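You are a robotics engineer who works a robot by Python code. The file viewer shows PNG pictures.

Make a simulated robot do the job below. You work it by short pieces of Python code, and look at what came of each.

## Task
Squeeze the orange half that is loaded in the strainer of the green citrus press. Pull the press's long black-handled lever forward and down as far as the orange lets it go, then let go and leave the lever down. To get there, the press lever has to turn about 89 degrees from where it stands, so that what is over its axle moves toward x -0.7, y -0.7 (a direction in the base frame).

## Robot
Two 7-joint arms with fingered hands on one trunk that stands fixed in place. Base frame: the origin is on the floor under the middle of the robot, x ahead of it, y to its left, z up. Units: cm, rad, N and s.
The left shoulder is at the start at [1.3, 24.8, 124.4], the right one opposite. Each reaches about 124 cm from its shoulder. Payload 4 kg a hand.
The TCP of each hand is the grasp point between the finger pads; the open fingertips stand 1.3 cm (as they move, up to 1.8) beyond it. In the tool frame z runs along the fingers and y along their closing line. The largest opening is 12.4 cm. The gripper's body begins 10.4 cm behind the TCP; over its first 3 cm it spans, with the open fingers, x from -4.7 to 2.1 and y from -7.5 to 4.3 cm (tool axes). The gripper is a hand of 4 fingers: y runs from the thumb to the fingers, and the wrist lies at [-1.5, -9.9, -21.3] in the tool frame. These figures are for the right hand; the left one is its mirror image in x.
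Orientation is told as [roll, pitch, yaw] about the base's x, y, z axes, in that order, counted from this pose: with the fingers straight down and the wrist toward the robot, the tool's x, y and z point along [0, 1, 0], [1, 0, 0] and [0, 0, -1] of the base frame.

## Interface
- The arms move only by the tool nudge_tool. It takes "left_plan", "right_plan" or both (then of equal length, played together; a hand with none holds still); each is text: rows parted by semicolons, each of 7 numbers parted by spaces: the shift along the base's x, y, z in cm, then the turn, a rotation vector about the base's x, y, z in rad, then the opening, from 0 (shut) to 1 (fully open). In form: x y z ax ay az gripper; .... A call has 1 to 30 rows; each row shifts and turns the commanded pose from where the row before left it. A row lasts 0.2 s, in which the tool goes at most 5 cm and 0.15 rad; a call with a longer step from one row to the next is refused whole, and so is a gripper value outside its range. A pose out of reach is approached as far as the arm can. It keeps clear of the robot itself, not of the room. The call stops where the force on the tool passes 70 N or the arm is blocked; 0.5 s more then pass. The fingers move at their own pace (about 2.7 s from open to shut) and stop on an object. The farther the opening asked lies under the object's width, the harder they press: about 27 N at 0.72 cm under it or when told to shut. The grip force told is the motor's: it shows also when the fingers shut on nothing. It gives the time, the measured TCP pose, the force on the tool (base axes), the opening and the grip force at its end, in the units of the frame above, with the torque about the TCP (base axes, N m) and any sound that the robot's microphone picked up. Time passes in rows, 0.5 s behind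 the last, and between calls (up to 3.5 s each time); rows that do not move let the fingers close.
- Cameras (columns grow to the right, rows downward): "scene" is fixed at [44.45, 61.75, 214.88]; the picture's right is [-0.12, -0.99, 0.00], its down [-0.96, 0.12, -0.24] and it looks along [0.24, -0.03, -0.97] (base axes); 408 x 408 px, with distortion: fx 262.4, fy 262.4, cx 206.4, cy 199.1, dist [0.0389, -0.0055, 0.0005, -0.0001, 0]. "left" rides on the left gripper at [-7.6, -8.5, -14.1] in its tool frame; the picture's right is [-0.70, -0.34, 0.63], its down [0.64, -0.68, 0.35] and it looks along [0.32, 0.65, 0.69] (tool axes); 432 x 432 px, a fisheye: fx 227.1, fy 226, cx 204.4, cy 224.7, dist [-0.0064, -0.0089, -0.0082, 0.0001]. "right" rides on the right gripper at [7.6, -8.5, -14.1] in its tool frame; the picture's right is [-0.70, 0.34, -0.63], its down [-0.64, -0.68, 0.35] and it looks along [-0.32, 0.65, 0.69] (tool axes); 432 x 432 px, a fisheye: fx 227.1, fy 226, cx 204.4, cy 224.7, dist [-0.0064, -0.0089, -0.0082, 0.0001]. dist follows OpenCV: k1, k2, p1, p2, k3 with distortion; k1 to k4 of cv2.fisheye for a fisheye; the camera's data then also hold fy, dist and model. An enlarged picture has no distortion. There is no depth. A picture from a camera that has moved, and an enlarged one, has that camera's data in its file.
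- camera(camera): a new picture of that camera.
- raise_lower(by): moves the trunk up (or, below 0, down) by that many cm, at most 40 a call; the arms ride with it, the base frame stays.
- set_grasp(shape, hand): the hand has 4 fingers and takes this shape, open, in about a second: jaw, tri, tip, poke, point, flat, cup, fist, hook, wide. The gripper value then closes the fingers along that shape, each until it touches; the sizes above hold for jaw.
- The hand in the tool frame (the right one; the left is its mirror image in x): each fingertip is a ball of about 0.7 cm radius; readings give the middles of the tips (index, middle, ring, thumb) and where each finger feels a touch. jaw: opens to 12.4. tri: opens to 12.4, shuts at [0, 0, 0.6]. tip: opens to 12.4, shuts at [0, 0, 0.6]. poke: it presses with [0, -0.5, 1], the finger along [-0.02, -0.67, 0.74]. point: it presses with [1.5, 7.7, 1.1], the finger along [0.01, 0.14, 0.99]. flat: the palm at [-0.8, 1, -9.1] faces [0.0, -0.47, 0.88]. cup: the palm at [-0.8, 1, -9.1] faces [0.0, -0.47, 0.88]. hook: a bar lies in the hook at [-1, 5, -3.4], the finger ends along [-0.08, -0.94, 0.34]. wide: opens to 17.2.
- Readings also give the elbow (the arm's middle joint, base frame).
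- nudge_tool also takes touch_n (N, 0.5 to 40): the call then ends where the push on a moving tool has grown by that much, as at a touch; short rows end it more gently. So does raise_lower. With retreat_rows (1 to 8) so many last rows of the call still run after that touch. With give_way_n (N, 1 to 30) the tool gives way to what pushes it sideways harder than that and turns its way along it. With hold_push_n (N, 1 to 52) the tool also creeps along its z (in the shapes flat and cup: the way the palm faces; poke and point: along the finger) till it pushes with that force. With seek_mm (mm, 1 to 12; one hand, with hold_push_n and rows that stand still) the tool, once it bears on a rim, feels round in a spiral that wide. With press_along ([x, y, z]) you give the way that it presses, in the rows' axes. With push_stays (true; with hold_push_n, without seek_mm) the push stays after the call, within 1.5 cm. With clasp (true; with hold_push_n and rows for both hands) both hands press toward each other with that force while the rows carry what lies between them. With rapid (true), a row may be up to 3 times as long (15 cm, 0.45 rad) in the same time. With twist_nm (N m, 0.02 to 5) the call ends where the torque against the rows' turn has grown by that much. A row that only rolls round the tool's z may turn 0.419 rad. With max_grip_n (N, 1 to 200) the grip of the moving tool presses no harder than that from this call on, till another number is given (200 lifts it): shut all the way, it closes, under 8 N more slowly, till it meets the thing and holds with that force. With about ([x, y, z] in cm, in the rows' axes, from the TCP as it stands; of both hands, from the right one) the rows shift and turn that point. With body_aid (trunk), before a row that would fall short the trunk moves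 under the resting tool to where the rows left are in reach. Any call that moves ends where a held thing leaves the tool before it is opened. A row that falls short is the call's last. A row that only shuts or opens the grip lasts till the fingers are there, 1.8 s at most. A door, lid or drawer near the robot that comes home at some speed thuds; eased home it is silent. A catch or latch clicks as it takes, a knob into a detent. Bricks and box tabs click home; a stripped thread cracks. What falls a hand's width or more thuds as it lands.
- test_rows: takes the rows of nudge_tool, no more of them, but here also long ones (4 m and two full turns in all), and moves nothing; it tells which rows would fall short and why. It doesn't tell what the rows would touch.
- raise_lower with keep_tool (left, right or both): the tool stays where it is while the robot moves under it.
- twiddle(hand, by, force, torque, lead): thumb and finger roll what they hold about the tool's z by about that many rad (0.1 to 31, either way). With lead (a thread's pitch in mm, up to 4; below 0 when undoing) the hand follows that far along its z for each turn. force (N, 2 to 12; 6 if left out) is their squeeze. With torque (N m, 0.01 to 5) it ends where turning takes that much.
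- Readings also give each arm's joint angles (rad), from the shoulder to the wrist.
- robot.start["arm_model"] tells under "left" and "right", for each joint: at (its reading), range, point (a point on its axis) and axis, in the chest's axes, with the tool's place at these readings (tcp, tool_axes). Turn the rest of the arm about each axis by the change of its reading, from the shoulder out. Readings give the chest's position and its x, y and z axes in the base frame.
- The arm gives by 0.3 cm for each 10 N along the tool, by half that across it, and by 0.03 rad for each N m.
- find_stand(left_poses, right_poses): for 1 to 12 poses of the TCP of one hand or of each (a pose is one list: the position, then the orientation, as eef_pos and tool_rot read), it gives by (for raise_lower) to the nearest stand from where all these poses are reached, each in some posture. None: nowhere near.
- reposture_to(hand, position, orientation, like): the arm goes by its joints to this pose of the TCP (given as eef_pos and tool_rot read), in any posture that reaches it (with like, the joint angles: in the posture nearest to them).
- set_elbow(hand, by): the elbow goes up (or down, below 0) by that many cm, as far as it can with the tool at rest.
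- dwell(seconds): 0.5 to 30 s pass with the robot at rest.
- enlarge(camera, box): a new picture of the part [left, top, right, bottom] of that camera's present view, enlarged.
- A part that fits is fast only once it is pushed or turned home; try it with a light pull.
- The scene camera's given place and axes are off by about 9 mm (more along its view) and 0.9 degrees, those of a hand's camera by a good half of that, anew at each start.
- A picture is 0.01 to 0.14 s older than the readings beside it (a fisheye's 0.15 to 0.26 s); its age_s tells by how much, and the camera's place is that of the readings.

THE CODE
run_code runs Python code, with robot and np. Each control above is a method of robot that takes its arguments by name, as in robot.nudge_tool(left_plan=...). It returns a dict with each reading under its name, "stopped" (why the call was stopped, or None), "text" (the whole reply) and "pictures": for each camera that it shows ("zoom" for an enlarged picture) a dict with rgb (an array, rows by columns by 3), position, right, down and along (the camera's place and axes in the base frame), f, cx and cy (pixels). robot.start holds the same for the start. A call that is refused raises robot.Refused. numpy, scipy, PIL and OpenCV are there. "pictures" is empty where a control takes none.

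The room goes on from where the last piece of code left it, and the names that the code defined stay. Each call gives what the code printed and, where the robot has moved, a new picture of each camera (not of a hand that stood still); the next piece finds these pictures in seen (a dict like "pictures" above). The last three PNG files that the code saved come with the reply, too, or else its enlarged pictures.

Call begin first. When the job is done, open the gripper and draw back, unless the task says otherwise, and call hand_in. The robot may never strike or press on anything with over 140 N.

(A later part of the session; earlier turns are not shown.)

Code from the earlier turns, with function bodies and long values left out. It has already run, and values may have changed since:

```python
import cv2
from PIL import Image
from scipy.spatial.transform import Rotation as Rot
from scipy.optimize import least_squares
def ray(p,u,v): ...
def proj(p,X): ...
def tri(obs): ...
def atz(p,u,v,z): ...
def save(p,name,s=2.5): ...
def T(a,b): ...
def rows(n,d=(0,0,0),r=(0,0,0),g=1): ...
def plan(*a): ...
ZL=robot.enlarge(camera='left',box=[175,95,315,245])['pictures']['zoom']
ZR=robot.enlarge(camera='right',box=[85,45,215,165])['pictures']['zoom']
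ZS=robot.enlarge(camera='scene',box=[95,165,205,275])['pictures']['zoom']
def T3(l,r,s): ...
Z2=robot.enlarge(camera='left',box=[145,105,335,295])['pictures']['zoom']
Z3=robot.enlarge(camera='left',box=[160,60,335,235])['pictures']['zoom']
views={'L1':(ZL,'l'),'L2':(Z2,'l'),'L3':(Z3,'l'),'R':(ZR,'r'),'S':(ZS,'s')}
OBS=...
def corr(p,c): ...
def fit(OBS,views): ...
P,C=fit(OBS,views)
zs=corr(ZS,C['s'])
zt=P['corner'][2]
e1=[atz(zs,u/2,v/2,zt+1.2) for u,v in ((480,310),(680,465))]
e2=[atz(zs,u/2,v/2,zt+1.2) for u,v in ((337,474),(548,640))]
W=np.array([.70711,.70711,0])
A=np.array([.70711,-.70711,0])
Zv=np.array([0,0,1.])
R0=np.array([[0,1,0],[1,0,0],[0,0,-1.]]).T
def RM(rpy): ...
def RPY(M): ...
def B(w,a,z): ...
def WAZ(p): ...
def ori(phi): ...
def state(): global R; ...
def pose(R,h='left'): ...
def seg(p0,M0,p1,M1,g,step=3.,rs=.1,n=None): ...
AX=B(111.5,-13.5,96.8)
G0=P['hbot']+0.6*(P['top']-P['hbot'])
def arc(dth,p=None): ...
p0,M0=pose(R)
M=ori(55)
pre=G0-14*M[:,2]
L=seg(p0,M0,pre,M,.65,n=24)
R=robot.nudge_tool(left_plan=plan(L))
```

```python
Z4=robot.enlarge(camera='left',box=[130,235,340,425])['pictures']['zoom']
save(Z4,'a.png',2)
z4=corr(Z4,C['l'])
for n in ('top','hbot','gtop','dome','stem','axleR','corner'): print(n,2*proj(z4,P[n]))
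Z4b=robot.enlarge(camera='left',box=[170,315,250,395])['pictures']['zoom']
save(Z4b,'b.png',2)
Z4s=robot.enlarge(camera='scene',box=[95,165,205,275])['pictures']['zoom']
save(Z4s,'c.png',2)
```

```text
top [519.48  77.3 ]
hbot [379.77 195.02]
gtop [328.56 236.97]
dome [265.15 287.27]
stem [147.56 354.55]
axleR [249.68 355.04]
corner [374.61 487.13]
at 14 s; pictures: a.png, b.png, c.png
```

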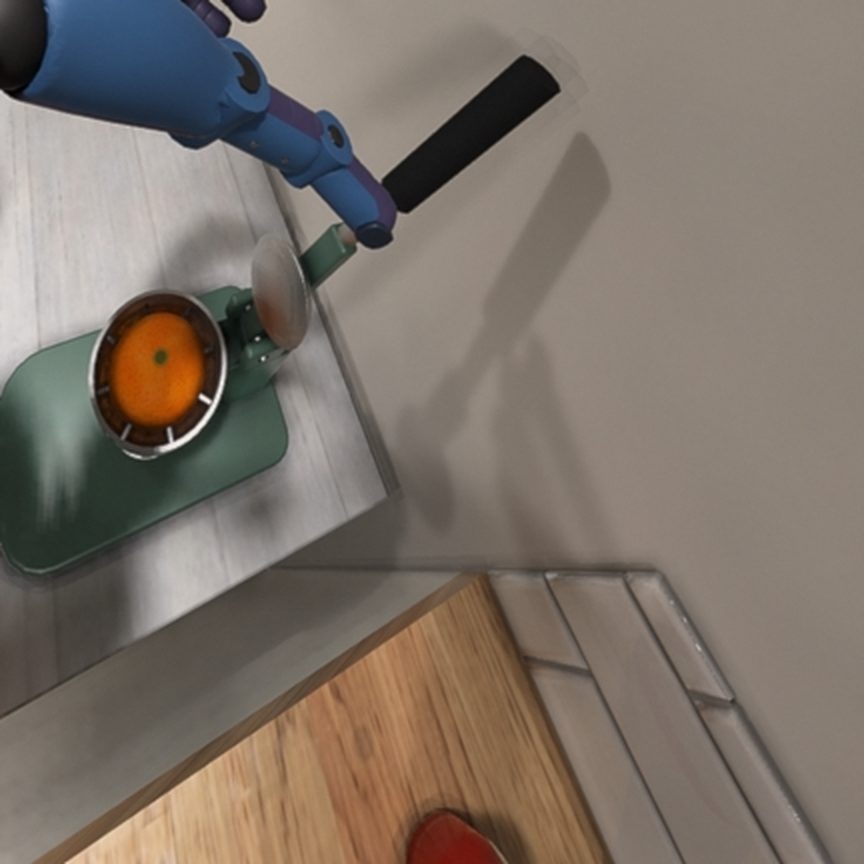

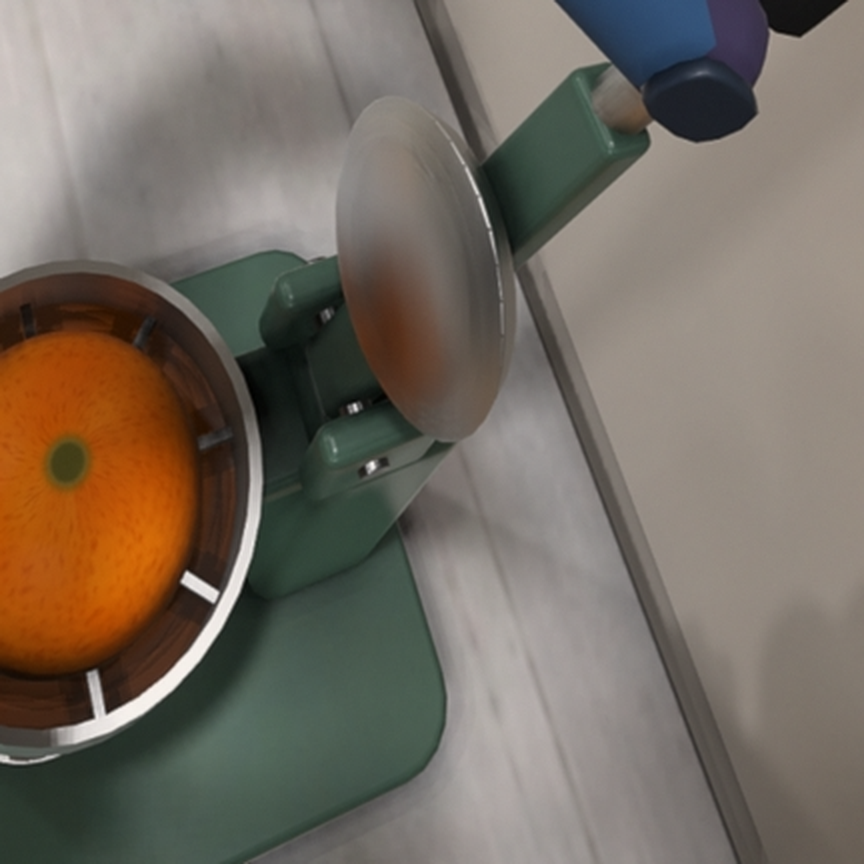

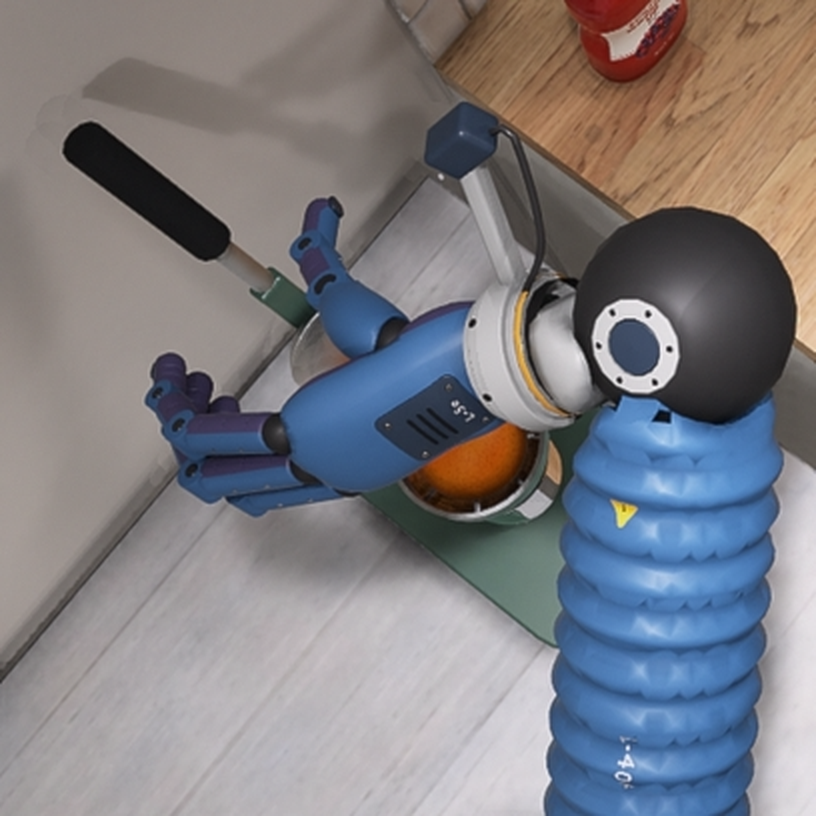

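```python
views['L4']=(Z4,'l')
for n,a in {'top':(542,73),'hbot':(394,196),'gtop':(343,236),'dome':(281,292),'stem':(161,357),'axleR':(263,359),'corner':(388,496),'tile':(658,574),'wood':(484,574),'tile2':(732,701)}.items(): OBS[n]['L4']=a
P,C=fit(OBS,views)
am=robot.start['arm_model']['left']
def FK(q,R=None):
    T=np.eye(4);pts=[]
    for i in range(7):
        ax=np.array(am['axis'][i]);pt=np.array(am['point'][i])
        pts.append((T@np.r_[pt,1])[:3])
        Mi=Rot.from_rotvec(ax/np.linalg.norm(ax)*(q[i]-am['at'][i])).as_matrix()
        Ti=np.eye(4);Ti[:3,:3]=Mi;Ti[:3,3]=pt-Mi@pt;T=T@Ti
    p=(T@np.r_[am['tcp'],1])[:3];M=T[:3,:3]@np.array(am['tool_axes']).T
    Cx=np.array(R['chest axes']).T;c=np.array(R['chest position'])
    return c+Cx@p,Cx@M,[c+Cx@x for x in pts]
p,M,pts=FK(R['left_joint angles'],R);print(p,R['left_eef_pos'],np.array(pts))
def IK(p,M,q0,R,wq=.3):
    lo,hi=np.array(am['range']).T
    def f(q):
        a,b,_=FK(q,R);return np.r_[a-p,30*Rot.from_matrix(b@M.T).as_rotvec(),wq*(q-q0)]
    return least_squares(f,np.clip(q0,lo+1e-3,hi-1e-3),bounds=(lo,hi)).x
for f0,f1 in ((55,90),(55,70),(45,60)):
    q=np.array(R['left_joint angles']);print(f0,f1)
    for t in (0,15,30,45,60,75,89):
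        q=IK(arc(t),ori(f0+(f1-f0)*t/89),q,R);a,b,pts=FK(q,R);print(t,q,'elb',pts[3],'wr',pts[5],np.linalg.norm(a-arc(t)).round(1))
```

```text
rms 0.6014397951773562 
 [[ 0.15 -0.04  0.97 -0.59  0.52 -0.37]
 [ 0.25  0.44  0.17  0.09 -0.37  0.48]
 [ 0.26 -1.02  0.36 -0.25  0.43  0.29]]
top [ 76.51  95.53 125.58] [0.15 0.21 0.26] w=121.7 a=-13.5
hbot [ 73.61  92.56 115.6 ] [0.14 0.19 0.26] w=117.5 a=-13.4
gtop [ 72.25  91.32 110.86] [0.14 0.19 0.27] w=115.7 a=-13.5
dome [ 70.19  89.1  104.82] [0.14 0.19 0.28] w=112.6 a=-13.4
stem [64.76 83.83 98.26] [0.14 0.2  0.29] w=105.1 a=-13.5
axleR [71.28 87.1  97.72] [0.15 0.22 0.35] w=112.0 a=-11.2
cap [ 91.9   71.16 112.33] [0.22 0.25 0.31] w=115.3 a=14.7
corner [87.27 87.98 79.01] [0.29 0.25 0.51] w=123.9 a=-0.5
tile [ 91.74  85.07 108.13] [0.21 0.22 0.31] w=125.0 a=4.7
wood [91.43 84.72 90.16] [0.23 0.22 0.36] w=124.6 a=4.7
tile2 [ 94.32  82.16 108.31] [0.23 0.21 0.32] w=124.8 a=8.6
[ 66.67  85.92 129.49] [67.08, 86.56, 128.94] [[  1.5   16.29 123.91]
 [  1.5   24.82 123.91]
 [  6.06  39.47 121.08]
 [ 19.76  73.05 116.33]
 [ 33.71  73.13 123.74]
 [ 60.69  66.07 140.68]
 [ 60.91  70.93 138.12]]
55 90
0 [ 1.06  1.1  -0.56  1.29  0.06 -1.71  2.35] elb [ 24.87  70.29 113.72] wr [ 69.29  74.37 131.82] 0.0
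15 [ 0.92  1.21 -0.53  1.54  0.09 -1.8   2.49] elb [ 19.21  72.81 113.91] wr [ 63.97  69.04 131.23] 0.0
30 [ 0.78  1.32 -0.51  1.76  0.12 -1.86  2.67] elb [ 13.74  74.8  115.61] wr [ 58.7   63.77 128.82] 0.0
45 [ 0.65  1.44 -0.54  1.95  0.14 -1.92  2.9 ] elb [  9.25  76.09 118.61] wr [ 53.8   58.87 124.64] 0.0
60 [ 0.19  1.41 -0.17  2.08 -0.   -1.98  3.  ] elb [  6.59  76.01 115.5 ] wr [ 49.61  54.66 118.84] 0.0
75 [-0.04  1.26 -0.02  2.16 -0.27 -2.01  3.  ] elb [  4.16  74.24 107.55] wr [ 46.34  51.42 111.7 ] 0.0
89 [-0.13  1.09 -0.01  2.17 -0.54 -1.96  3.  ] elb [ 1.54 70.96 99.66] wr [ 44.37  49.43 104.14] 0.0
55 70
0 [ 1.06  1.1  -0.56  1.29  0.06 -1.71  2.35] elb [ 24.87  70.29 113.72] wr [ 69.29  74.37 131.82] 0.0
15 [ 0.95  1.2  -0.53  1.52  0.12 -1.82  2.43] elb [ 19.96  72.55 114.02] wr [ 64.37  69.44 132.35] 0.0
30 [ 0.82  1.3  -0.5   1.73  0.18 -1.91  2.57] elb [ 15.02  74.42 115.31] wr [ 59.38  64.45 131.14] 0.0
45 [ 0.7   1.4  -0.49  1.91  0.26 -1.97  2.75] elb [ 10.47  75.81 117.88] wr [ 54.64  59.71 128.21] 0.0
60 [ 0.59  1.5  -0.54  2.06  0.31 -2.    2.96] elb [  7.24  76.54 120.82] wr [ 50.47  55.53 123.71] 0.0
75 [-0.09  1.42  0.07  2.17  0.18 -2.01  3.  ] elb [  4.32  76.29 116.17] wr [ 46.44  53.03 117.82] 0.6
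89 [-0.03  0.95  0.14  2.21 -0.35 -2.01  2.6 ] elb [ 3.58 67.56 94.14] wr [ 44.9   49.99 111.51] 0.0
45 60
0 [ 1.15  1.06 -0.58  1.2   0.11 -1.79  2.19] elb [ 27.45  69.16 115.1 ] wr [ 70.84  75.91 134.83] 0.0
15 [ 1.03  1.15 -0.53  1.44  0.17 -1.9   2.28] elb [ 22.45  71.62 114.57] wr [ 65.82  70.89 135.46] 0.0
30 [ 0.9   1.25 -0.48  1.66  0.25 -1.99  2.41] elb [ 17.38  73.65 114.93] wr [ 60.73  65.8  134.34] 0.0
45 [ 1.01  1.42 -0.78  1.86  0.44 -2.01  2.68] elb [ 11.43  75.88 120.53] wr [ 55.88  60.98 131.48] 0.0
60 [ 1.36  1.52 -1.26  2.02  0.51 -2.01  2.9 ] elb [  7.8   76.56 123.54] wr [ 51.54  56.76 127.04] 0.1
75 [ 0.12  1.53 -0.13  2.14  0.45 -2.01  3.  ] elb [  5.39  76.75 121.56] wr [ 47.77  53.91 121.39] 0.5
89 [-0.22  1.4   0.14  2.2   0.26 -2.01  3.  ] elb [  3.01  76.11 114.71] wr [ 44.82  52.25 114.97] 0.9
at 14 s; pictures: none, as the robot has not moved
```

```python
AX=B(111.9,-13.45,97.7)
G0=P['hbot']+0.6*(P['top']-P['hbot'])
def ori2(phi):
    f=np.radians(phi);z=np.sin(f)*W-np.cos(f)*Zv;y=A;return np.stack([np.cross(y,z),y,z],1)
qs=np.array(R['left_joint angles'])
p0,M0=pose(R)
for sg in (1,-1):
    q=qs.copy();print('sign',sg)
    for k in range(1,9):
        Mk=M0@Rot.from_rotvec([0,0,sg*np.pi*k/8]).as_matrix()
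        q=IK(p0-W*k,Mk,q,R);a,b,pts=FK(q,R);print(k,q,pts[3],pts[5],np.linalg.norm(a-(p0-W*k)).round(1))
    if sg==1: qa=q.copy()
for f0,f1 in ((55,90),(55,70),(45,60)):
    q=qa.copy();print(f0,f1)
    for t in (0,15,30,45,60,75,89):
        q=IK(arc(t),ori2(f0+(f1-f0)*t/89),q,R);a,b,pts=FK(q,R);print(t,q,'elb',pts[3],'wr',pts[5],np.linalg.norm(a-arc(t)).round(1))
```

```text
sign 1
1 [ 0.98  1.34 -0.58  1.72  0.13 -1.8   2.1 ] [ 14.73  74.93 118.38] [ 58.01  65.44 137.22] 0.0
2 [ 0.93  1.47 -0.64  1.81  0.13 -1.58  1.91] [  9.29  76.31 121.54] [ 54.25  65.41 134.87] 0.0
3 [ 0.88  1.6  -0.68  1.88  0.13 -1.32  1.72] [  4.04  76.86 125.47] [ 50.36  66.52 133.51] 0.0
4 [ 0.83  1.72 -0.71  1.91  0.15 -1.03  1.51] [ -0.49  76.59 129.63] [ 46.83  68.5  133.35] 0.0
5 [ 0.74  1.84 -0.68  1.91  0.21 -0.72  1.26] [ -3.85  75.61 134.35] [ 44.07  70.95 134.42] 0.0
6 [ 0.51  2.01 -0.59  1.89  0.27 -0.4   1.09] [ -5.29  72.82 143.07] [ 42.41  73.38 136.55] 0.0
7 [ 0.32  2.19 -0.56  1.84  0.23 -0.08  1.01] [ -3.89  68.28 152.18] [ 41.99  75.31 139.42] 0.0
8 [ 0.18  2.33 -0.55  1.78  0.12  0.19  0.94] [ -1.07  64.   158.19] [ 42.77  76.35 142.59] 0.0
sign -1
1 [ 1.63  1.32 -1.24  1.55  0.64 -2.01  2.88] [ 17.59  74.36 125.81] [ 61.93  67.79 143.36] 0.0
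2 [ 1.26  1.27 -0.69  1.48  0.68 -2.01  3.  ] [ 19.01  73.83 120.96] [ 60.32  72.46 145.64] 2.7
3 [ 0.9   0.93  0.1   1.5   0.26 -2.01  3.  ] [ 27.61  66.65 107.  ] [ 58.23  75.26 143.13] 6.1
4 [ 1.47  0.17  0.9   1.48 -1.12 -2.01  2.51] [ 52.16  36.57 120.3 ] [ 57.11  74.58 149.43] 0.0
5 [ 1.59  0.13  1.05  1.52 -1.08 -2.01  2.78] [ 52.66  34.68 125.56] [ 53.57  76.56 149.28] 0.0
6 [ 1.75  0.07  1.25  1.59 -1.08 -1.91  3.  ] [ 52.3   31.91 133.21] [ 49.68  77.68 147.92] 0.0
7 [ 2.49  0.12  2.    1.69 -1.55 -1.17  3.  ] [ 34.45  34.27 163.17] [ 45.5   77.49 145.09] 0.3
8 [ 2.91  0.38  2.33  1.81 -1.57 -0.68  3.  ] [ 15.65  46.6  169.1 ] [ 42.38  75.82 141.72] 0.4
55 90
0 [-0.36  2.12 -0.16  1.24  0.15  0.36  0.82] elb [ 14.57  69.55 147.26] wr [ 56.6   89.6  135.05] 0.0
15 [-0.06  2.09 -0.33  1.5   0.1   0.16  0.74] elb [  6.97  70.62 148.18] wr [ 51.12  84.13 134.55] 0.0
30 [ 0.22  2.05 -0.51  1.74  0.02 -0.02  0.67] elb [  0.16  71.88 146.28] wr [ 45.69  78.7  132.21] 0.0
45 [ 0.51  2.   -0.75  1.94 -0.13 -0.19  0.66] elb [ -5.33  73.1  142.35] wr [ 40.65  73.65 128.09] 0.0
60 [ 0.74  1.98 -1.01  2.09 -0.39 -0.36  0.74] elb [ -8.83  73.78 138.53] wr [ 36.29  69.29 122.34] 0.0
75 [ 0.83  1.96 -1.22  2.19 -0.68 -0.55  0.86] elb [ -9.64  74.23 136.21] wr [ 32.88  65.89 115.24] 0.0
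89 [ 0.82  1.91 -1.37  2.22 -0.9  -0.75  0.92] elb [ -7.88  75.07 134.1 ] wr [ 30.76  63.76 107.71] 0.0
55 70
0 [-0.36  2.12 -0.16  1.24  0.15  0.36  0.82] elb [ 14.57  69.55 147.26] wr [ 56.6   89.6  135.05] 0.0
15 [-0.1   2.13 -0.33  1.48  0.13  0.22  0.79] elb [  8.15  69.58 149.77] wr [ 51.63  84.63 135.58] 0.0
30 [ 0.12  2.13 -0.48  1.7   0.11  0.08  0.75] elb [  2.22  69.79 150.25] wr [ 46.6   79.6  134.38] 0.0
45 [ 0.31  2.11 -0.63  1.89  0.05 -0.06  0.71] elb [ -2.92  70.47 148.68] wr [ 41.83  74.84 131.46] 0.0
60 [ 0.5   2.08 -0.8   2.05 -0.05 -0.19  0.69] elb [ -6.86  71.59 145.36] wr [ 37.63  70.63 126.99] 0.0
75 [ 0.67  2.03 -1.01  2.16 -0.21 -0.32  0.72] elb [ -9.21  72.83 141.16] wr [ 34.25  67.25 121.2 ] 0.0
89 [ 0.78  1.98 -1.2   2.22 -0.42 -0.43  0.8 ] elb [ -9.57  73.92 137.45] wr [ 32.03  65.03 114.91] 0.0
45 60
0 [-0.46  2.21 -0.2   1.12  0.22  0.56  0.96] elb [ 18.66  66.93 149.39] wr [ 58.43  91.43 137.72] 0.0
15 [-0.21  2.23 -0.35  1.38  0.2   0.41  0.92] elb [ 11.98  66.71 153.11] wr [ 53.37  86.38 138.37] 0.0
30 [-0.01  2.24 -0.46  1.61  0.19  0.26  0.88] elb [  5.79  66.69 154.66] wr [ 48.25  81.26 137.27] 0.0
45 [ 0.16  2.22 -0.57  1.82  0.16  0.11  0.82] elb [  0.34  67.36 154.02] wr [ 43.39  76.4  134.46] 0.0
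60 [ 0.32  2.18 -0.69  1.99  0.1  -0.04  0.78] elb [ -4.03  68.87 151.22] wr [ 39.1   72.1  130.08] 0.0
75 [ 0.48  2.11 -0.85  2.12 -0.01 -0.18  0.74] elb [ -7.02  70.97 146.6 ] wr [ 35.62  68.63 124.38] 0.0
89 [ 0.62  2.03 -1.04  2.19 -0.17 -0.3   0.76] elb [ -8.32  72.92 141.43] wr [ 33.31  66.31 118.17] 0.0
at 14 s; pictures: none, as the robot has not moved
```

```python
p0,M0=pose(R)
L=rows(3,-7*W,(0,0,0),.65)+rows(24,(0,0,0),M0[:,2]*np.pi,.65)
t=robot.test_rows(left_plan=plan(L))['text'];print(t)
if t.startswith('every'):
    R=robot.nudge_tool(left_plan=plan(L));print(R['text'])
    print(pose(R)[1],ori2(55))
```

```text
every row is in reach
left fingertips at the last pose, as now bent (base frame): [[65.4, 78.0, 127.9], [66.1, 78.7, 129.3], [66.6, 79.0, 130.9], [59.0, 85.0, 128.6]]
clock: 20.5
left_eef_pos: [62.14, 81.48, 128.91]
left_tool_rot: [0.941, -0.008, -0.789]
left_contact_force: [0.2, -0.3, -0.6]
left_ft_torque: [0.02, 0.01, -0.01]
left_width: 8.01
left_grasp_force: 0.0
left_shape: jaw
left_fingertips: [[-0.81, 4.73, 0.57], [0.82, 4.68, 0.52], [2.49, 4.71, -0.02], [-0.03, -4.74, 0.42]]
left_joint angles: [1.478, 1.698, -1.08, 1.766, 1.524, -0.859, -1.009]
left_elbow: [-1.64, 76.52, 125.67]
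right_eef_pos: [62.33, 10.79, 138.06]
right_tool_rot: [-0.003, 0.004, 1.099]
right_contact_force: [0.4, 0.1, 0.3]
right_ft_torque: [-0.01, -0.06, 0.02]
right_width: 12.4
right_grasp_force: 0.1
right_shape: jaw
right_fingertips: [[0.82, 6.89, 0.48], [-0.9, 6.91, 0.52], [-2.54, 7.0, 0.02], [0.01, -6.91, 0.11]]
right_joint angles: [1.93, 0.405, -1.274, 1.677, -1.372, 1.323, -2.859]
right_elbow: [47.51, -42.04, 141.11]
left joints allow a turn about the tool's z of: [2.443, -3.142]
trunk travel left (down, up): [-39.6, 8.2]
chest position: [-2.16, 0.57, 123.41]
chest axes: [[0.9997, -0.0001, -0.0226], [0.0, 1.0, -0.0041], [0.0226, 0.0041, 0.9997]]
[[ 0.41  0.7   0.58]
 [ 0.42 -0.71  0.57]
 [ 0.81  0.01 -0.59]] [[ 0.41  0.71  0.58]
 [ 0.41 -0.71  0.58]
 [ 0.82  0.   -0.57]]
at 20 s; pictures: scene, left
```

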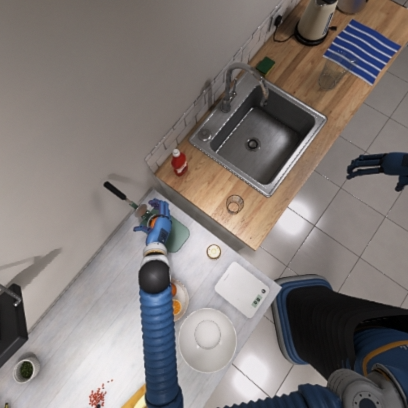

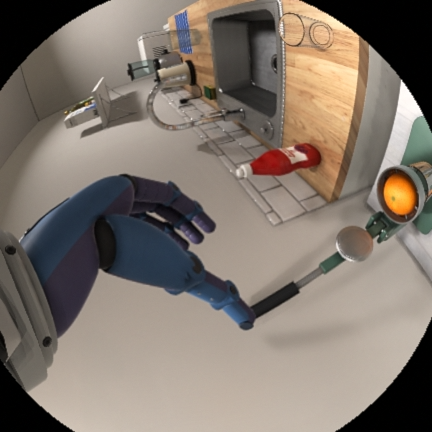

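```python
p0,M0=pose(R)
M=ori2(35);pre=G0-7*M[:,2]
L=seg(p0,M0,pre,M,.5,n=10)
L2=L+seg(pre,M,G0,M,.5,n=2)
for i in range(8): L2+=seg(arc(i*10),ori2(35+i*9),arc(i*10+10),ori2(44+i*9),.5,n=1)
t=robot.test_rows(left_plan=plan(L2))['text'];print(t)
if t.startswith('every'):
    R=robot.nudge_tool(left_plan=plan(L));print(R['text'])
    V=robot.camera(camera='left')['pictures']['left']
    v=corr(V,C['l'])
    im=cv2.resize(V['rgb'],None,fx=2.5,fy=2.5,interpolation=cv2.INTER_CUBIC)
    p,M=pose(R)
    for X in [P[n] for n in ('top','hbot','gtop','dome','stem','axleR')]+[p+M@np.array(f) for f in R['left_fingertips']]+[G0]:
        u=(proj(v,X)+.5)*2.5;cv2.circle(im,(int(u[0]),int(u[1])),4,(0,255,0),1)
    Image.fromarray(im).save('a.png')
    save(robot.enlarge(camera='scene',box=[85,160,205,280])['pictures']['zoom'],'b.png',2)
```

```text
every row is in reach
left fingertips at the last pose, as now bent (base frame): [[57.9, 70.1, 109.1], [57.5, 69.7, 110.8], [56.9, 69.0, 112.1], [50.9, 76.5, 109.9]]
clock: 23.0
left_eef_pos: [72.62, 91.52, 127.18]
left_tool_rot: [0.605, 0.004, -0.787]
left_contact_force: [-0.6, 0.5, 0.2]
left_ft_torque: [-0.02, 0.02, -0.02]
left_width: 6.05
left_grasp_force: 0.0
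left_shape: jaw
left_fingertips: [[-0.87, 3.77, 0.47], [0.82, 3.87, 0.43], [2.45, 3.91, -0.07], [-0.03, -3.78, 0.56]]
left_joint angles: [1.548, 1.33, -1.0, 1.114, 1.635, -1.248, -1.257]
left_elbow: [17.07, 74.49, 125.96]
right_eef_pos: [62.21, 10.83, 138.17]
right_tool_rot: [-0.003, 0.002, 1.099]
right_contact_force: [-0.5, -0.6, 0.2]
right_ft_torque: [0.02, -0.03, 0.01]
right_width: 12.4
right_grasp_force: 0.0
right_shape: jaw
right_fingertips: [[0.82, 6.89, 0.48], [-0.9, 6.91, 0.52], [-2.54, 7.0, 0.02], [0.01, -6.91, 0.11]]
right_joint angles: [1.92, 0.41, -1.278, 1.691, -1.381, 1.316, -2.854]
right_elbow: [47.57, -42.49, 141.49]
left joints allow a turn about the tool's z of: [1.92, -4.014]
trunk travel left (down, up): [-39.9, 7.8]
chest position: [-2.19, 0.45, 124.23]
chest axes: [[0.9998, -0.0001, -0.0203], [0.0, 1.0, -0.0044], [0.0203, 0.0044, 0.9998]]
at 23 s; pictures: scene, left, a.png, b.png
```

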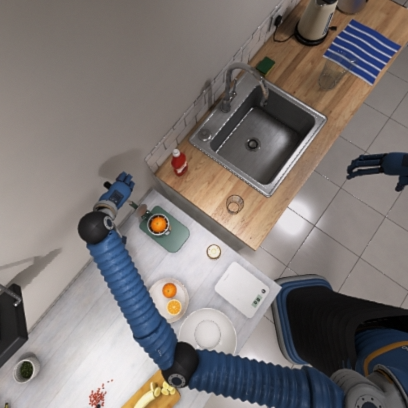

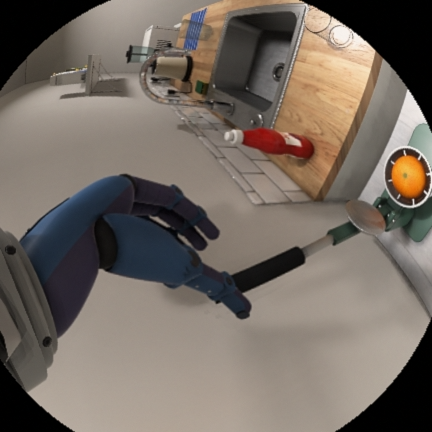

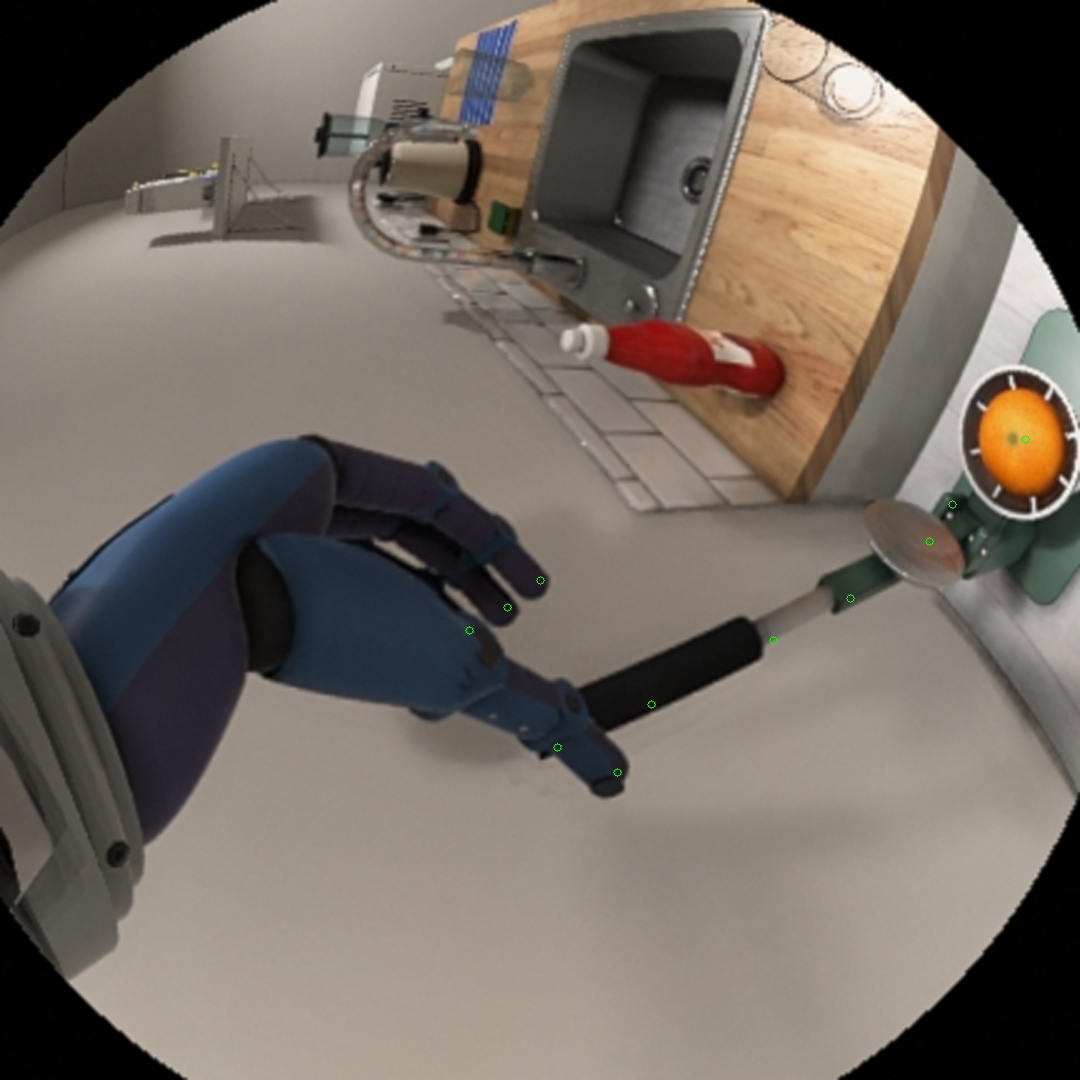

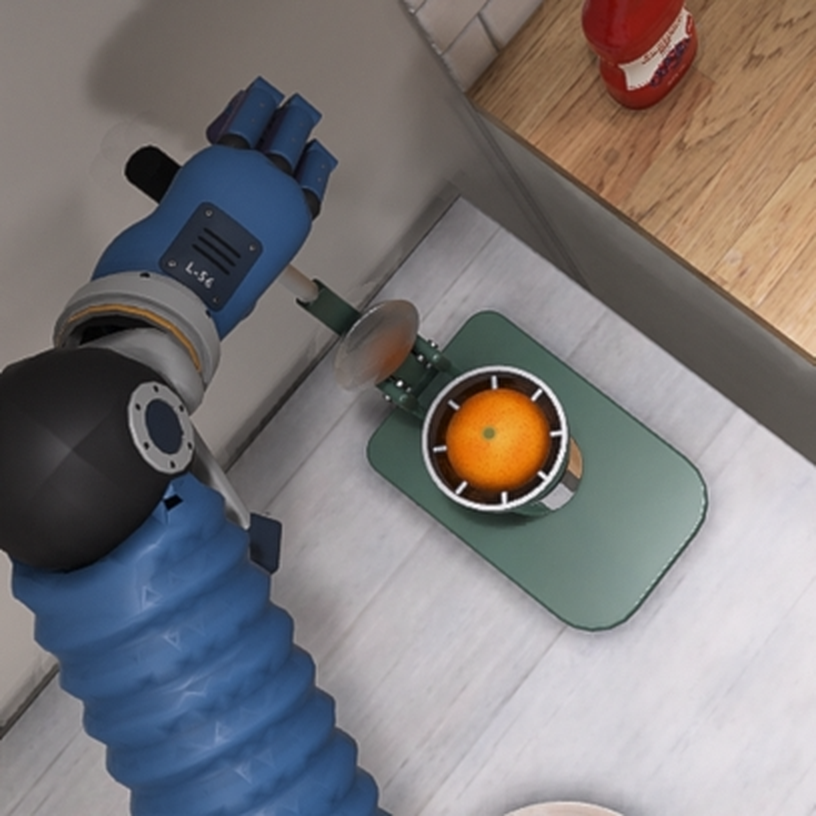

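```python
Z5=robot.enlarge(camera='left',box=[200,150,425,330])['pictures']['zoom']
save(Z5,'a.png',2)
views['L5']=(V,'l')
for n,a in {'hbot':(752,637),'gtop':(828,594),'dome':(914,543),'stem':(1012,439),'cap':(565,340),'tile':(638,511),'wood':(795,495)}.items(): OBS[n]['L5']=tuple((np.array(a)/2.5-.5)*2)
P,C=fit(OBS,views)
v=corr(V,C['l'])
for n in OBS:
    if 'L5' in OBS[n]: print(n,proj(v,P[n])-np.array(OBS[n]['L5'])/2)
```

```text
rms 0.7800248174360155 
 [[ 0.2  -0.21  0.95 -0.39  0.4  -1.22]
 [ 0.24  0.64  0.25  0.21 -0.18  0.12]
 [ 0.25 -0.88  0.48 -0.22  0.1  -0.1 ]]
top [ 76.76  95.19 126.11] [0.12 0.16 0.15] w=121.6 a=-13.0
hbot [ 73.85  92.24 116.07] [0.1  0.11 0.16] w=117.4 a=-13.0
gtop [ 72.47  90.94 111.38] [0.1  0.12 0.2 ] w=115.5 a=-13.1
dome [ 70.42  88.83 105.17] [0.1  0.12 0.21] w=112.6 a=-13.0
stem [64.96 83.48 98.66] [0.09 0.11 0.22] w=105.0 a=-13.1
axleR [71.49 86.71 98.22] [0.11 0.15 0.28] w=111.9 a=-10.8
cap [ 91.96  70.53 113.02] [0.17 0.14 0.22] w=114.9 a=15.2
corner [87.46 87.58 79.5 ] [0.25 0.2  0.51] w=123.8 a=-0.1
tile [ 91.99  84.66 108.66] [0.16 0.13 0.21] w=124.9 a=5.2
wood [91.62 84.29 90.67] [0.19 0.15 0.3 ] w=124.4 a=5.2
tile2 [ 94.66  81.8  108.75] [0.19 0.14 0.24] w=124.8 a=9.1
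hbot [ 0.24 -0.14]
gtop [1.08 0.36]
dome [-0.2  -0.85]
stem [-0.17 -0.46]
cap [1.58 0.38]
tile [0.31 0.53]
wood [-4.14  1.89]
at 23 s; pictures: a.png
```

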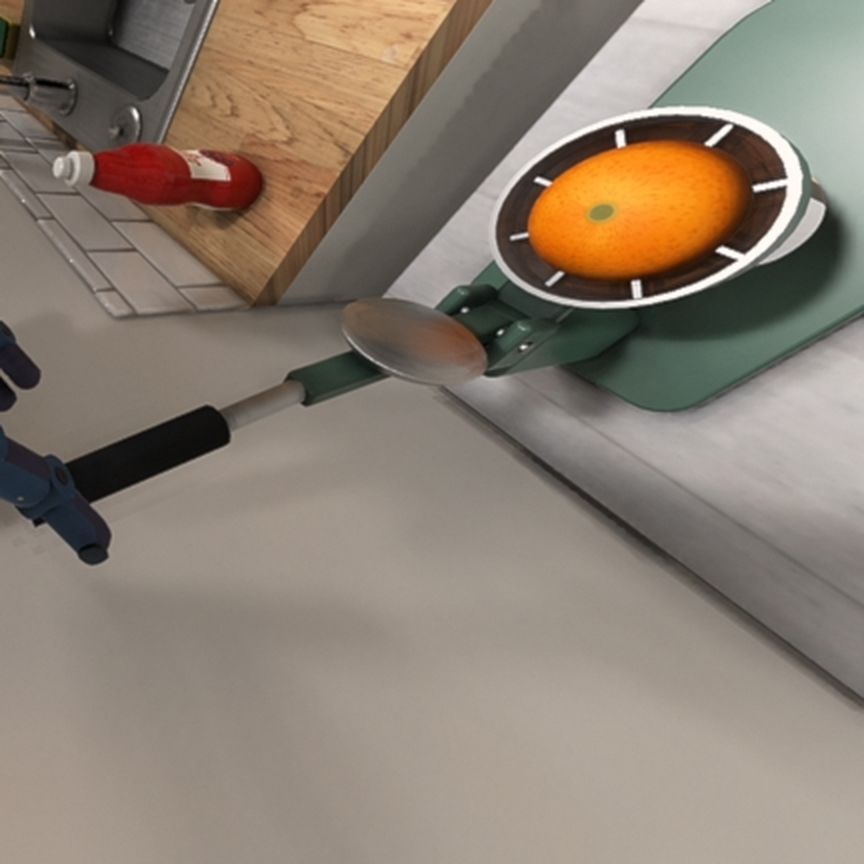

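```python
AX=B(111.9,-13.1,98.1)
G0=P['hbot']+0.6*(P['top']-P['hbot'])-0.1*A
p0,M0=pose(R);M=ori2(35)
tgt=G0+0.3*M[:,2]
R=robot.nudge_tool(left_plan=plan(seg(p0,M0,tgt,M,.5,n=10)),touch_n=6);print(R['text'],tgt)
save(robot.camera(camera='left')['pictures']['left'],'a.png',2)
save(robot.enlarge(camera='right',box=[130,30,230,130])['pictures']['zoom'],'b.png',2)
```

```text
clock: 26.9
left_eef_pos: [75.64, 94.2, 121.89]
left_tool_rot: [0.617, 0.005, -0.788]
left_contact_force: [-0.2, -0.5, -0.3]
left_ft_torque: [0.02, 0.03, -0.01]
left_width: 6.05
left_grasp_force: 0.1
left_shape: jaw
left_fingertips: [[-0.87, 3.77, 0.47], [0.82, 3.87, 0.43], [2.45, 3.91, -0.07], [-0.03, -3.78, 0.56]]
left_joint angles: [1.471, 1.288, -0.998, 1.002, 1.669, -1.166, -1.361]
left_elbow: [18.89, 73.51, 124.78]
right_eef_pos: [62.26, 10.84, 138.14]
right_tool_rot: [-0.003, 0.004, 1.099]
right_contact_force: [0.2, 0.3, -0.5]
right_ft_torque: [0.01, 0.01, 0.01]
right_width: 12.4
right_grasp_force: 0.0
right_shape: jaw
right_fingertips: [[0.82, 6.89, 0.48], [-0.9, 6.91, 0.52], [-2.54, 7.0, 0.02], [0.01, -6.91, 0.11]]
right_joint angles: [1.913, 0.412, -1.281, 1.696, -1.386, 1.311, -2.852]
right_elbow: [47.39, -42.27, 141.58]
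left joints allow a turn about the tool's z of: [1.745, -4.189]
trunk travel left (down, up): [-39.9, 7.8]
chest position: [-2.06, 0.57, 124.62]
chest axes: [[0.9998, -0.0001, -0.0188], [0.0, 1.0, -0.0044], [0.0188, 0.0044, 0.9998]] [ 75.64  94.2  121.85]
at 27 s; pictures: scene, left, a.png, b.png
```

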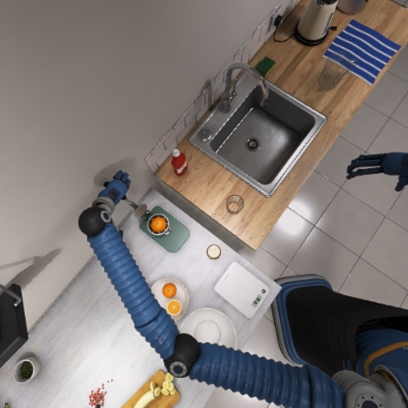

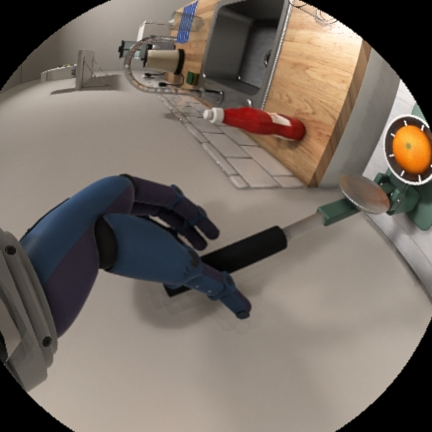

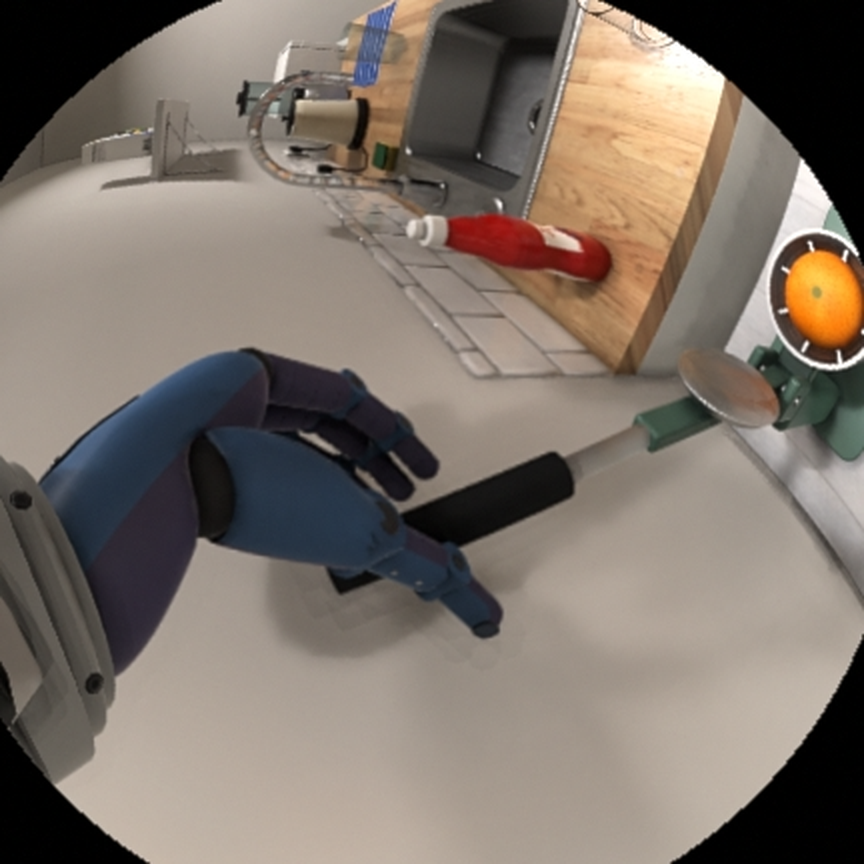

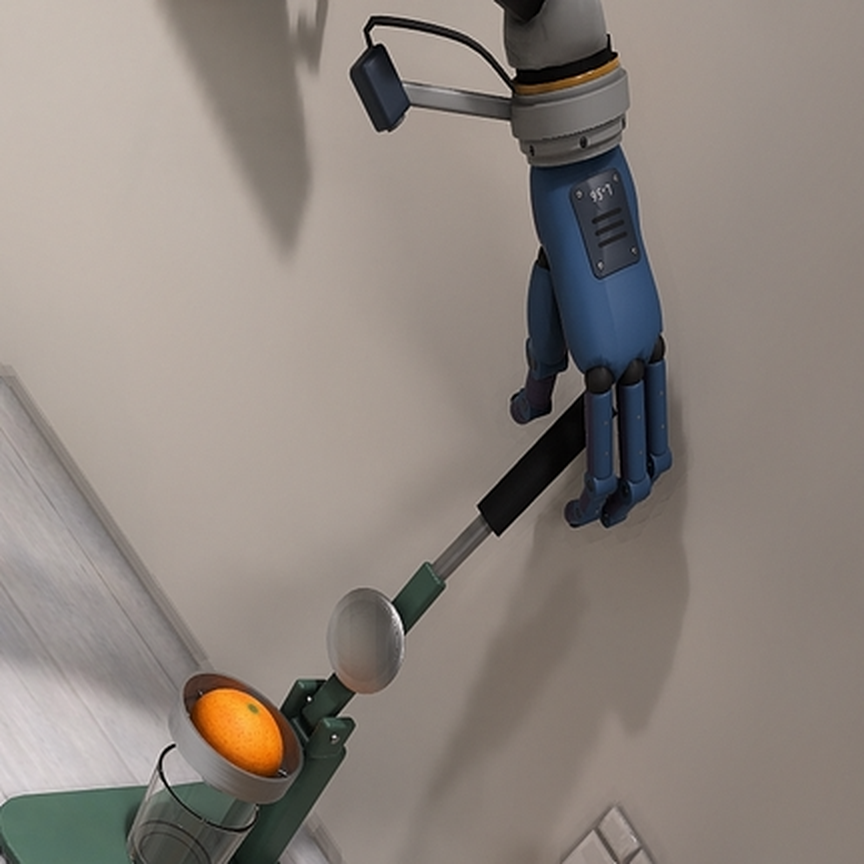

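```python
R=robot.nudge_tool(left_plan=plan(rows(1,g=0.3),rows(1,g=0),rows(3,g=0)));print(R['text'])
save(robot.camera(camera='left')['pictures']['left'],'a.png',2)
save(robot.enlarge(camera='right',box=[130,30,230,130])['pictures']['zoom'],'b.png',2)
```

```text
clock: 29.6
left_eef_pos: [75.63, 94.23, 121.91]
left_tool_rot: [0.616, 0.0, -0.786]
left_contact_force: [-1.1, 2.1, -0.1]
left_mean force: [0.12, 0.06, 0.11]
left_ft_torque: [-0.15, -0.2, 0.0]
left_width: 2.28
left_grasp_force: 26.9
left_shape: jaw
left_fingertips: [[-0.82, 1.65, 0.49], [0.92, 1.2, 0.51], [2.51, 0.99, 0.07], [-0.13, -1.88, 0.92]]
left_touch: [[-0.96, 1.28, 0.44], [0.7, 0.89, 0.16], -, [-0.21, -0.83, -0.81]]
left_joint angles: [1.47, 1.288, -0.997, 1.002, 1.672, -1.162, -1.361]
left_elbow: [18.64, 74.05, 124.96]
right_eef_pos: [62.25, 10.87, 138.13]
right_tool_rot: [-0.003, 0.004, 1.099]
right_contact_force: [0.2, -0.2, 0.4]
right_mean force: [-0.15, -0.08, 0.05]
right_ft_torque: [0.0, 0.0, -0.02]
right_width: 12.4
right_grasp_force: 0.1
right_shape: jaw
right_fingertips: [[0.82, 6.89, 0.48], [-0.9, 6.91, 0.52], [-2.54, 7.0, 0.02], [0.01, -6.91, 0.11]]
right_joint angles: [1.913, 0.414, -1.281, 1.696, -1.384, 1.311, -2.852]
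right_elbow: [47.39, -42.27, 141.58]
left joints allow a turn about the tool's z of: [1.745, -4.189]
trunk travel left (down, up): [-40.4, 7.4]
chest position: [-2.07, 0.62, 124.62]
chest axes: [[0.9998, 0.0001, -0.0187], [-0.0002, 1.0, -0.0048], [0.0187, 0.0048, 0.9998]]
at 30 s; pictures: scene, left, a.png, b.png
```

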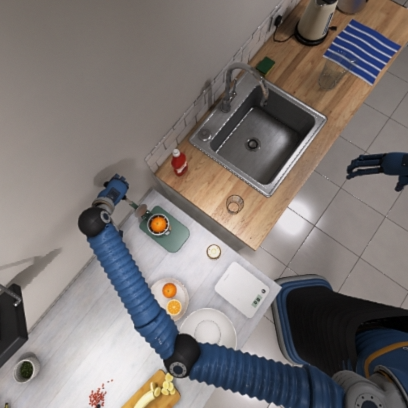

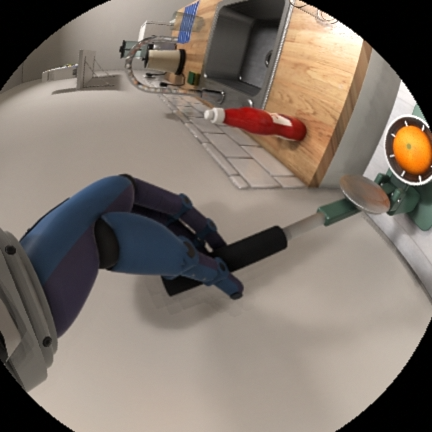

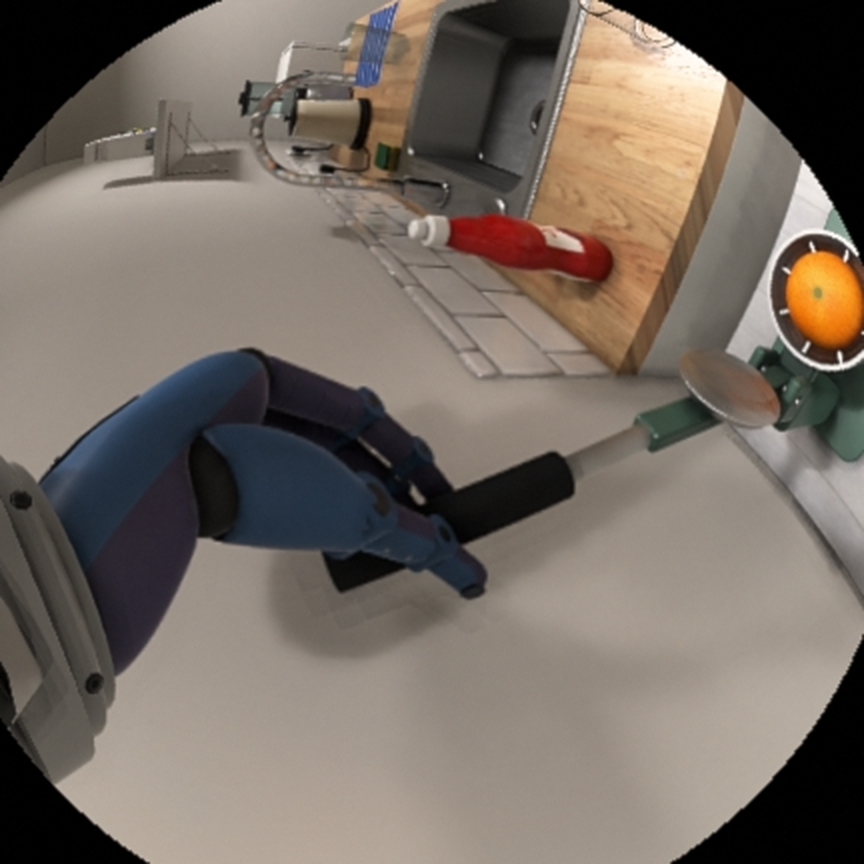

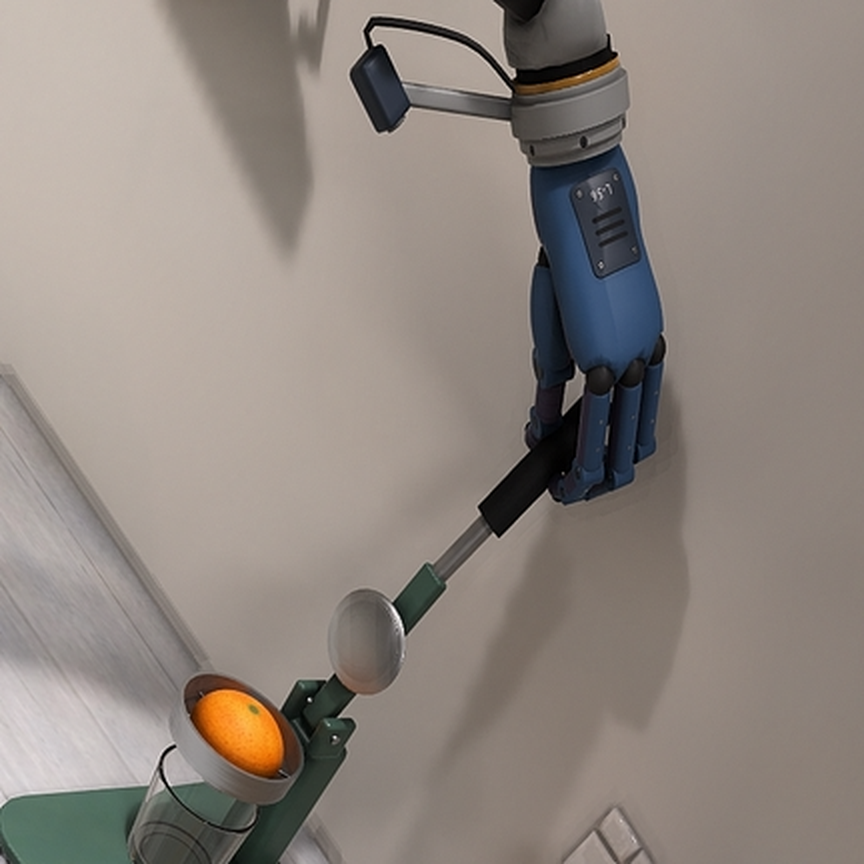

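```python
GP,GM=pose(R)
TH=0.
def rot(t): return Rot.from_rotvec(A*np.radians(t))
def brief(R):
    p,M=pose(R);d=WAZ(p)-WAZ(AX);d0=WAZ(GP)-WAZ(AX)
    ang=np.degrees(np.arctan2(-d[0],d[2])-np.arctan2(-d0[0],d0[2]))
    er=(p-AX)-A*((p-AX)@A);er/=np.linalg.norm(er);et=np.cross(A,er)
    F=np.array(R.get('left_mean force',R['left_contact_force']))
    print('ang %.1f r %.2f'%(ang,np.hypot(d[0],d[2])),'waz',WAZ(p),'F t,r,a',np.array([F@et,F@er,F@A]),'T',R['left_ft_torque'],'w',R['left_width'],'stop',R['stopped'],'elb',R['left_elbow'],'q',R['left_joint angles'])
    print('   touch',R.get('left_touch'), [l for l in R['text'].split('\n') if 'sound' in l or 'heard' in l])
    return ang
def swing(t1,step=2.5,turn=1.0,touch=15,**kw):
    global R,TH
    n=int(np.ceil(abs(t1-TH)/step));L=[]
    ts=np.linspace(TH,t1,n+1)
    for a,b in zip(ts[:-1],ts[1:]):
        L+=rows(1,arc(b,GP)-arc(a,GP),A*np.radians(b-a)*turn,0)
    L+=rows(3,g=0)
    R=robot.nudge_tool(left_plan=plan(L),touch_n=touch,**kw)
    a=brief(R)
    TH=t1 if not R['stopped'] else a
    return not R['stopped']
for t in (8,16,25):
    if not swing(t): break
save(robot.enlarge(camera='right',box=[85,20,215,160])['pictures']['zoom'],'b.png',2)
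```

```text
ang 8.5 r 25.27 waz [116.52 -13.16 122.94] F t,r,a [-0.15 -3.68 -3.78] T [-0.12, -0.24, -0.06] w 2.15 stop None elb [12.16, 76.02, 124.47] q [1.381, 1.424, -0.997, 1.255, 1.667, -0.983, -1.292]
   touch [[-0.9, 1.34, 0.38], [0.77, 0.9, 0.15], None, [-0.14, -0.81, -0.9]] []
ang 16.4 r 25.17 waz [113.05 -13.29 123.24] F t,r,a [-0.09 -2.53 -3.53] T [-0.14, -0.26, -0.1] w 2.02 stop None elb [6.24, 76.76, 125.27] q [1.312, 1.541, -1.018, 1.456, 1.627, -0.798, -1.229]
   touch [[-0.89, 1.37, 0.43], [0.74, 0.85, 0.19], None, [-0.08, -0.8, -0.88]] []
ang 25.3 r 25.20 waz [109.13 -13.17 123.15] F t,r,a [ 0.09 -5.19 -4.47] T [-0.14, -0.26, -0.05] w 2.13 stop None elb [0.64, 76.99, 127.34] q [1.258, 1.66, -1.061, 1.651, 1.497, -0.586, -1.11]
   touch [[-0.97, 1.3, 0.38], [0.76, 0.86, 0.22], None, [-0.1, -0.9, -0.83]] []
at 36 s; pictures: scene, left, b.png
```

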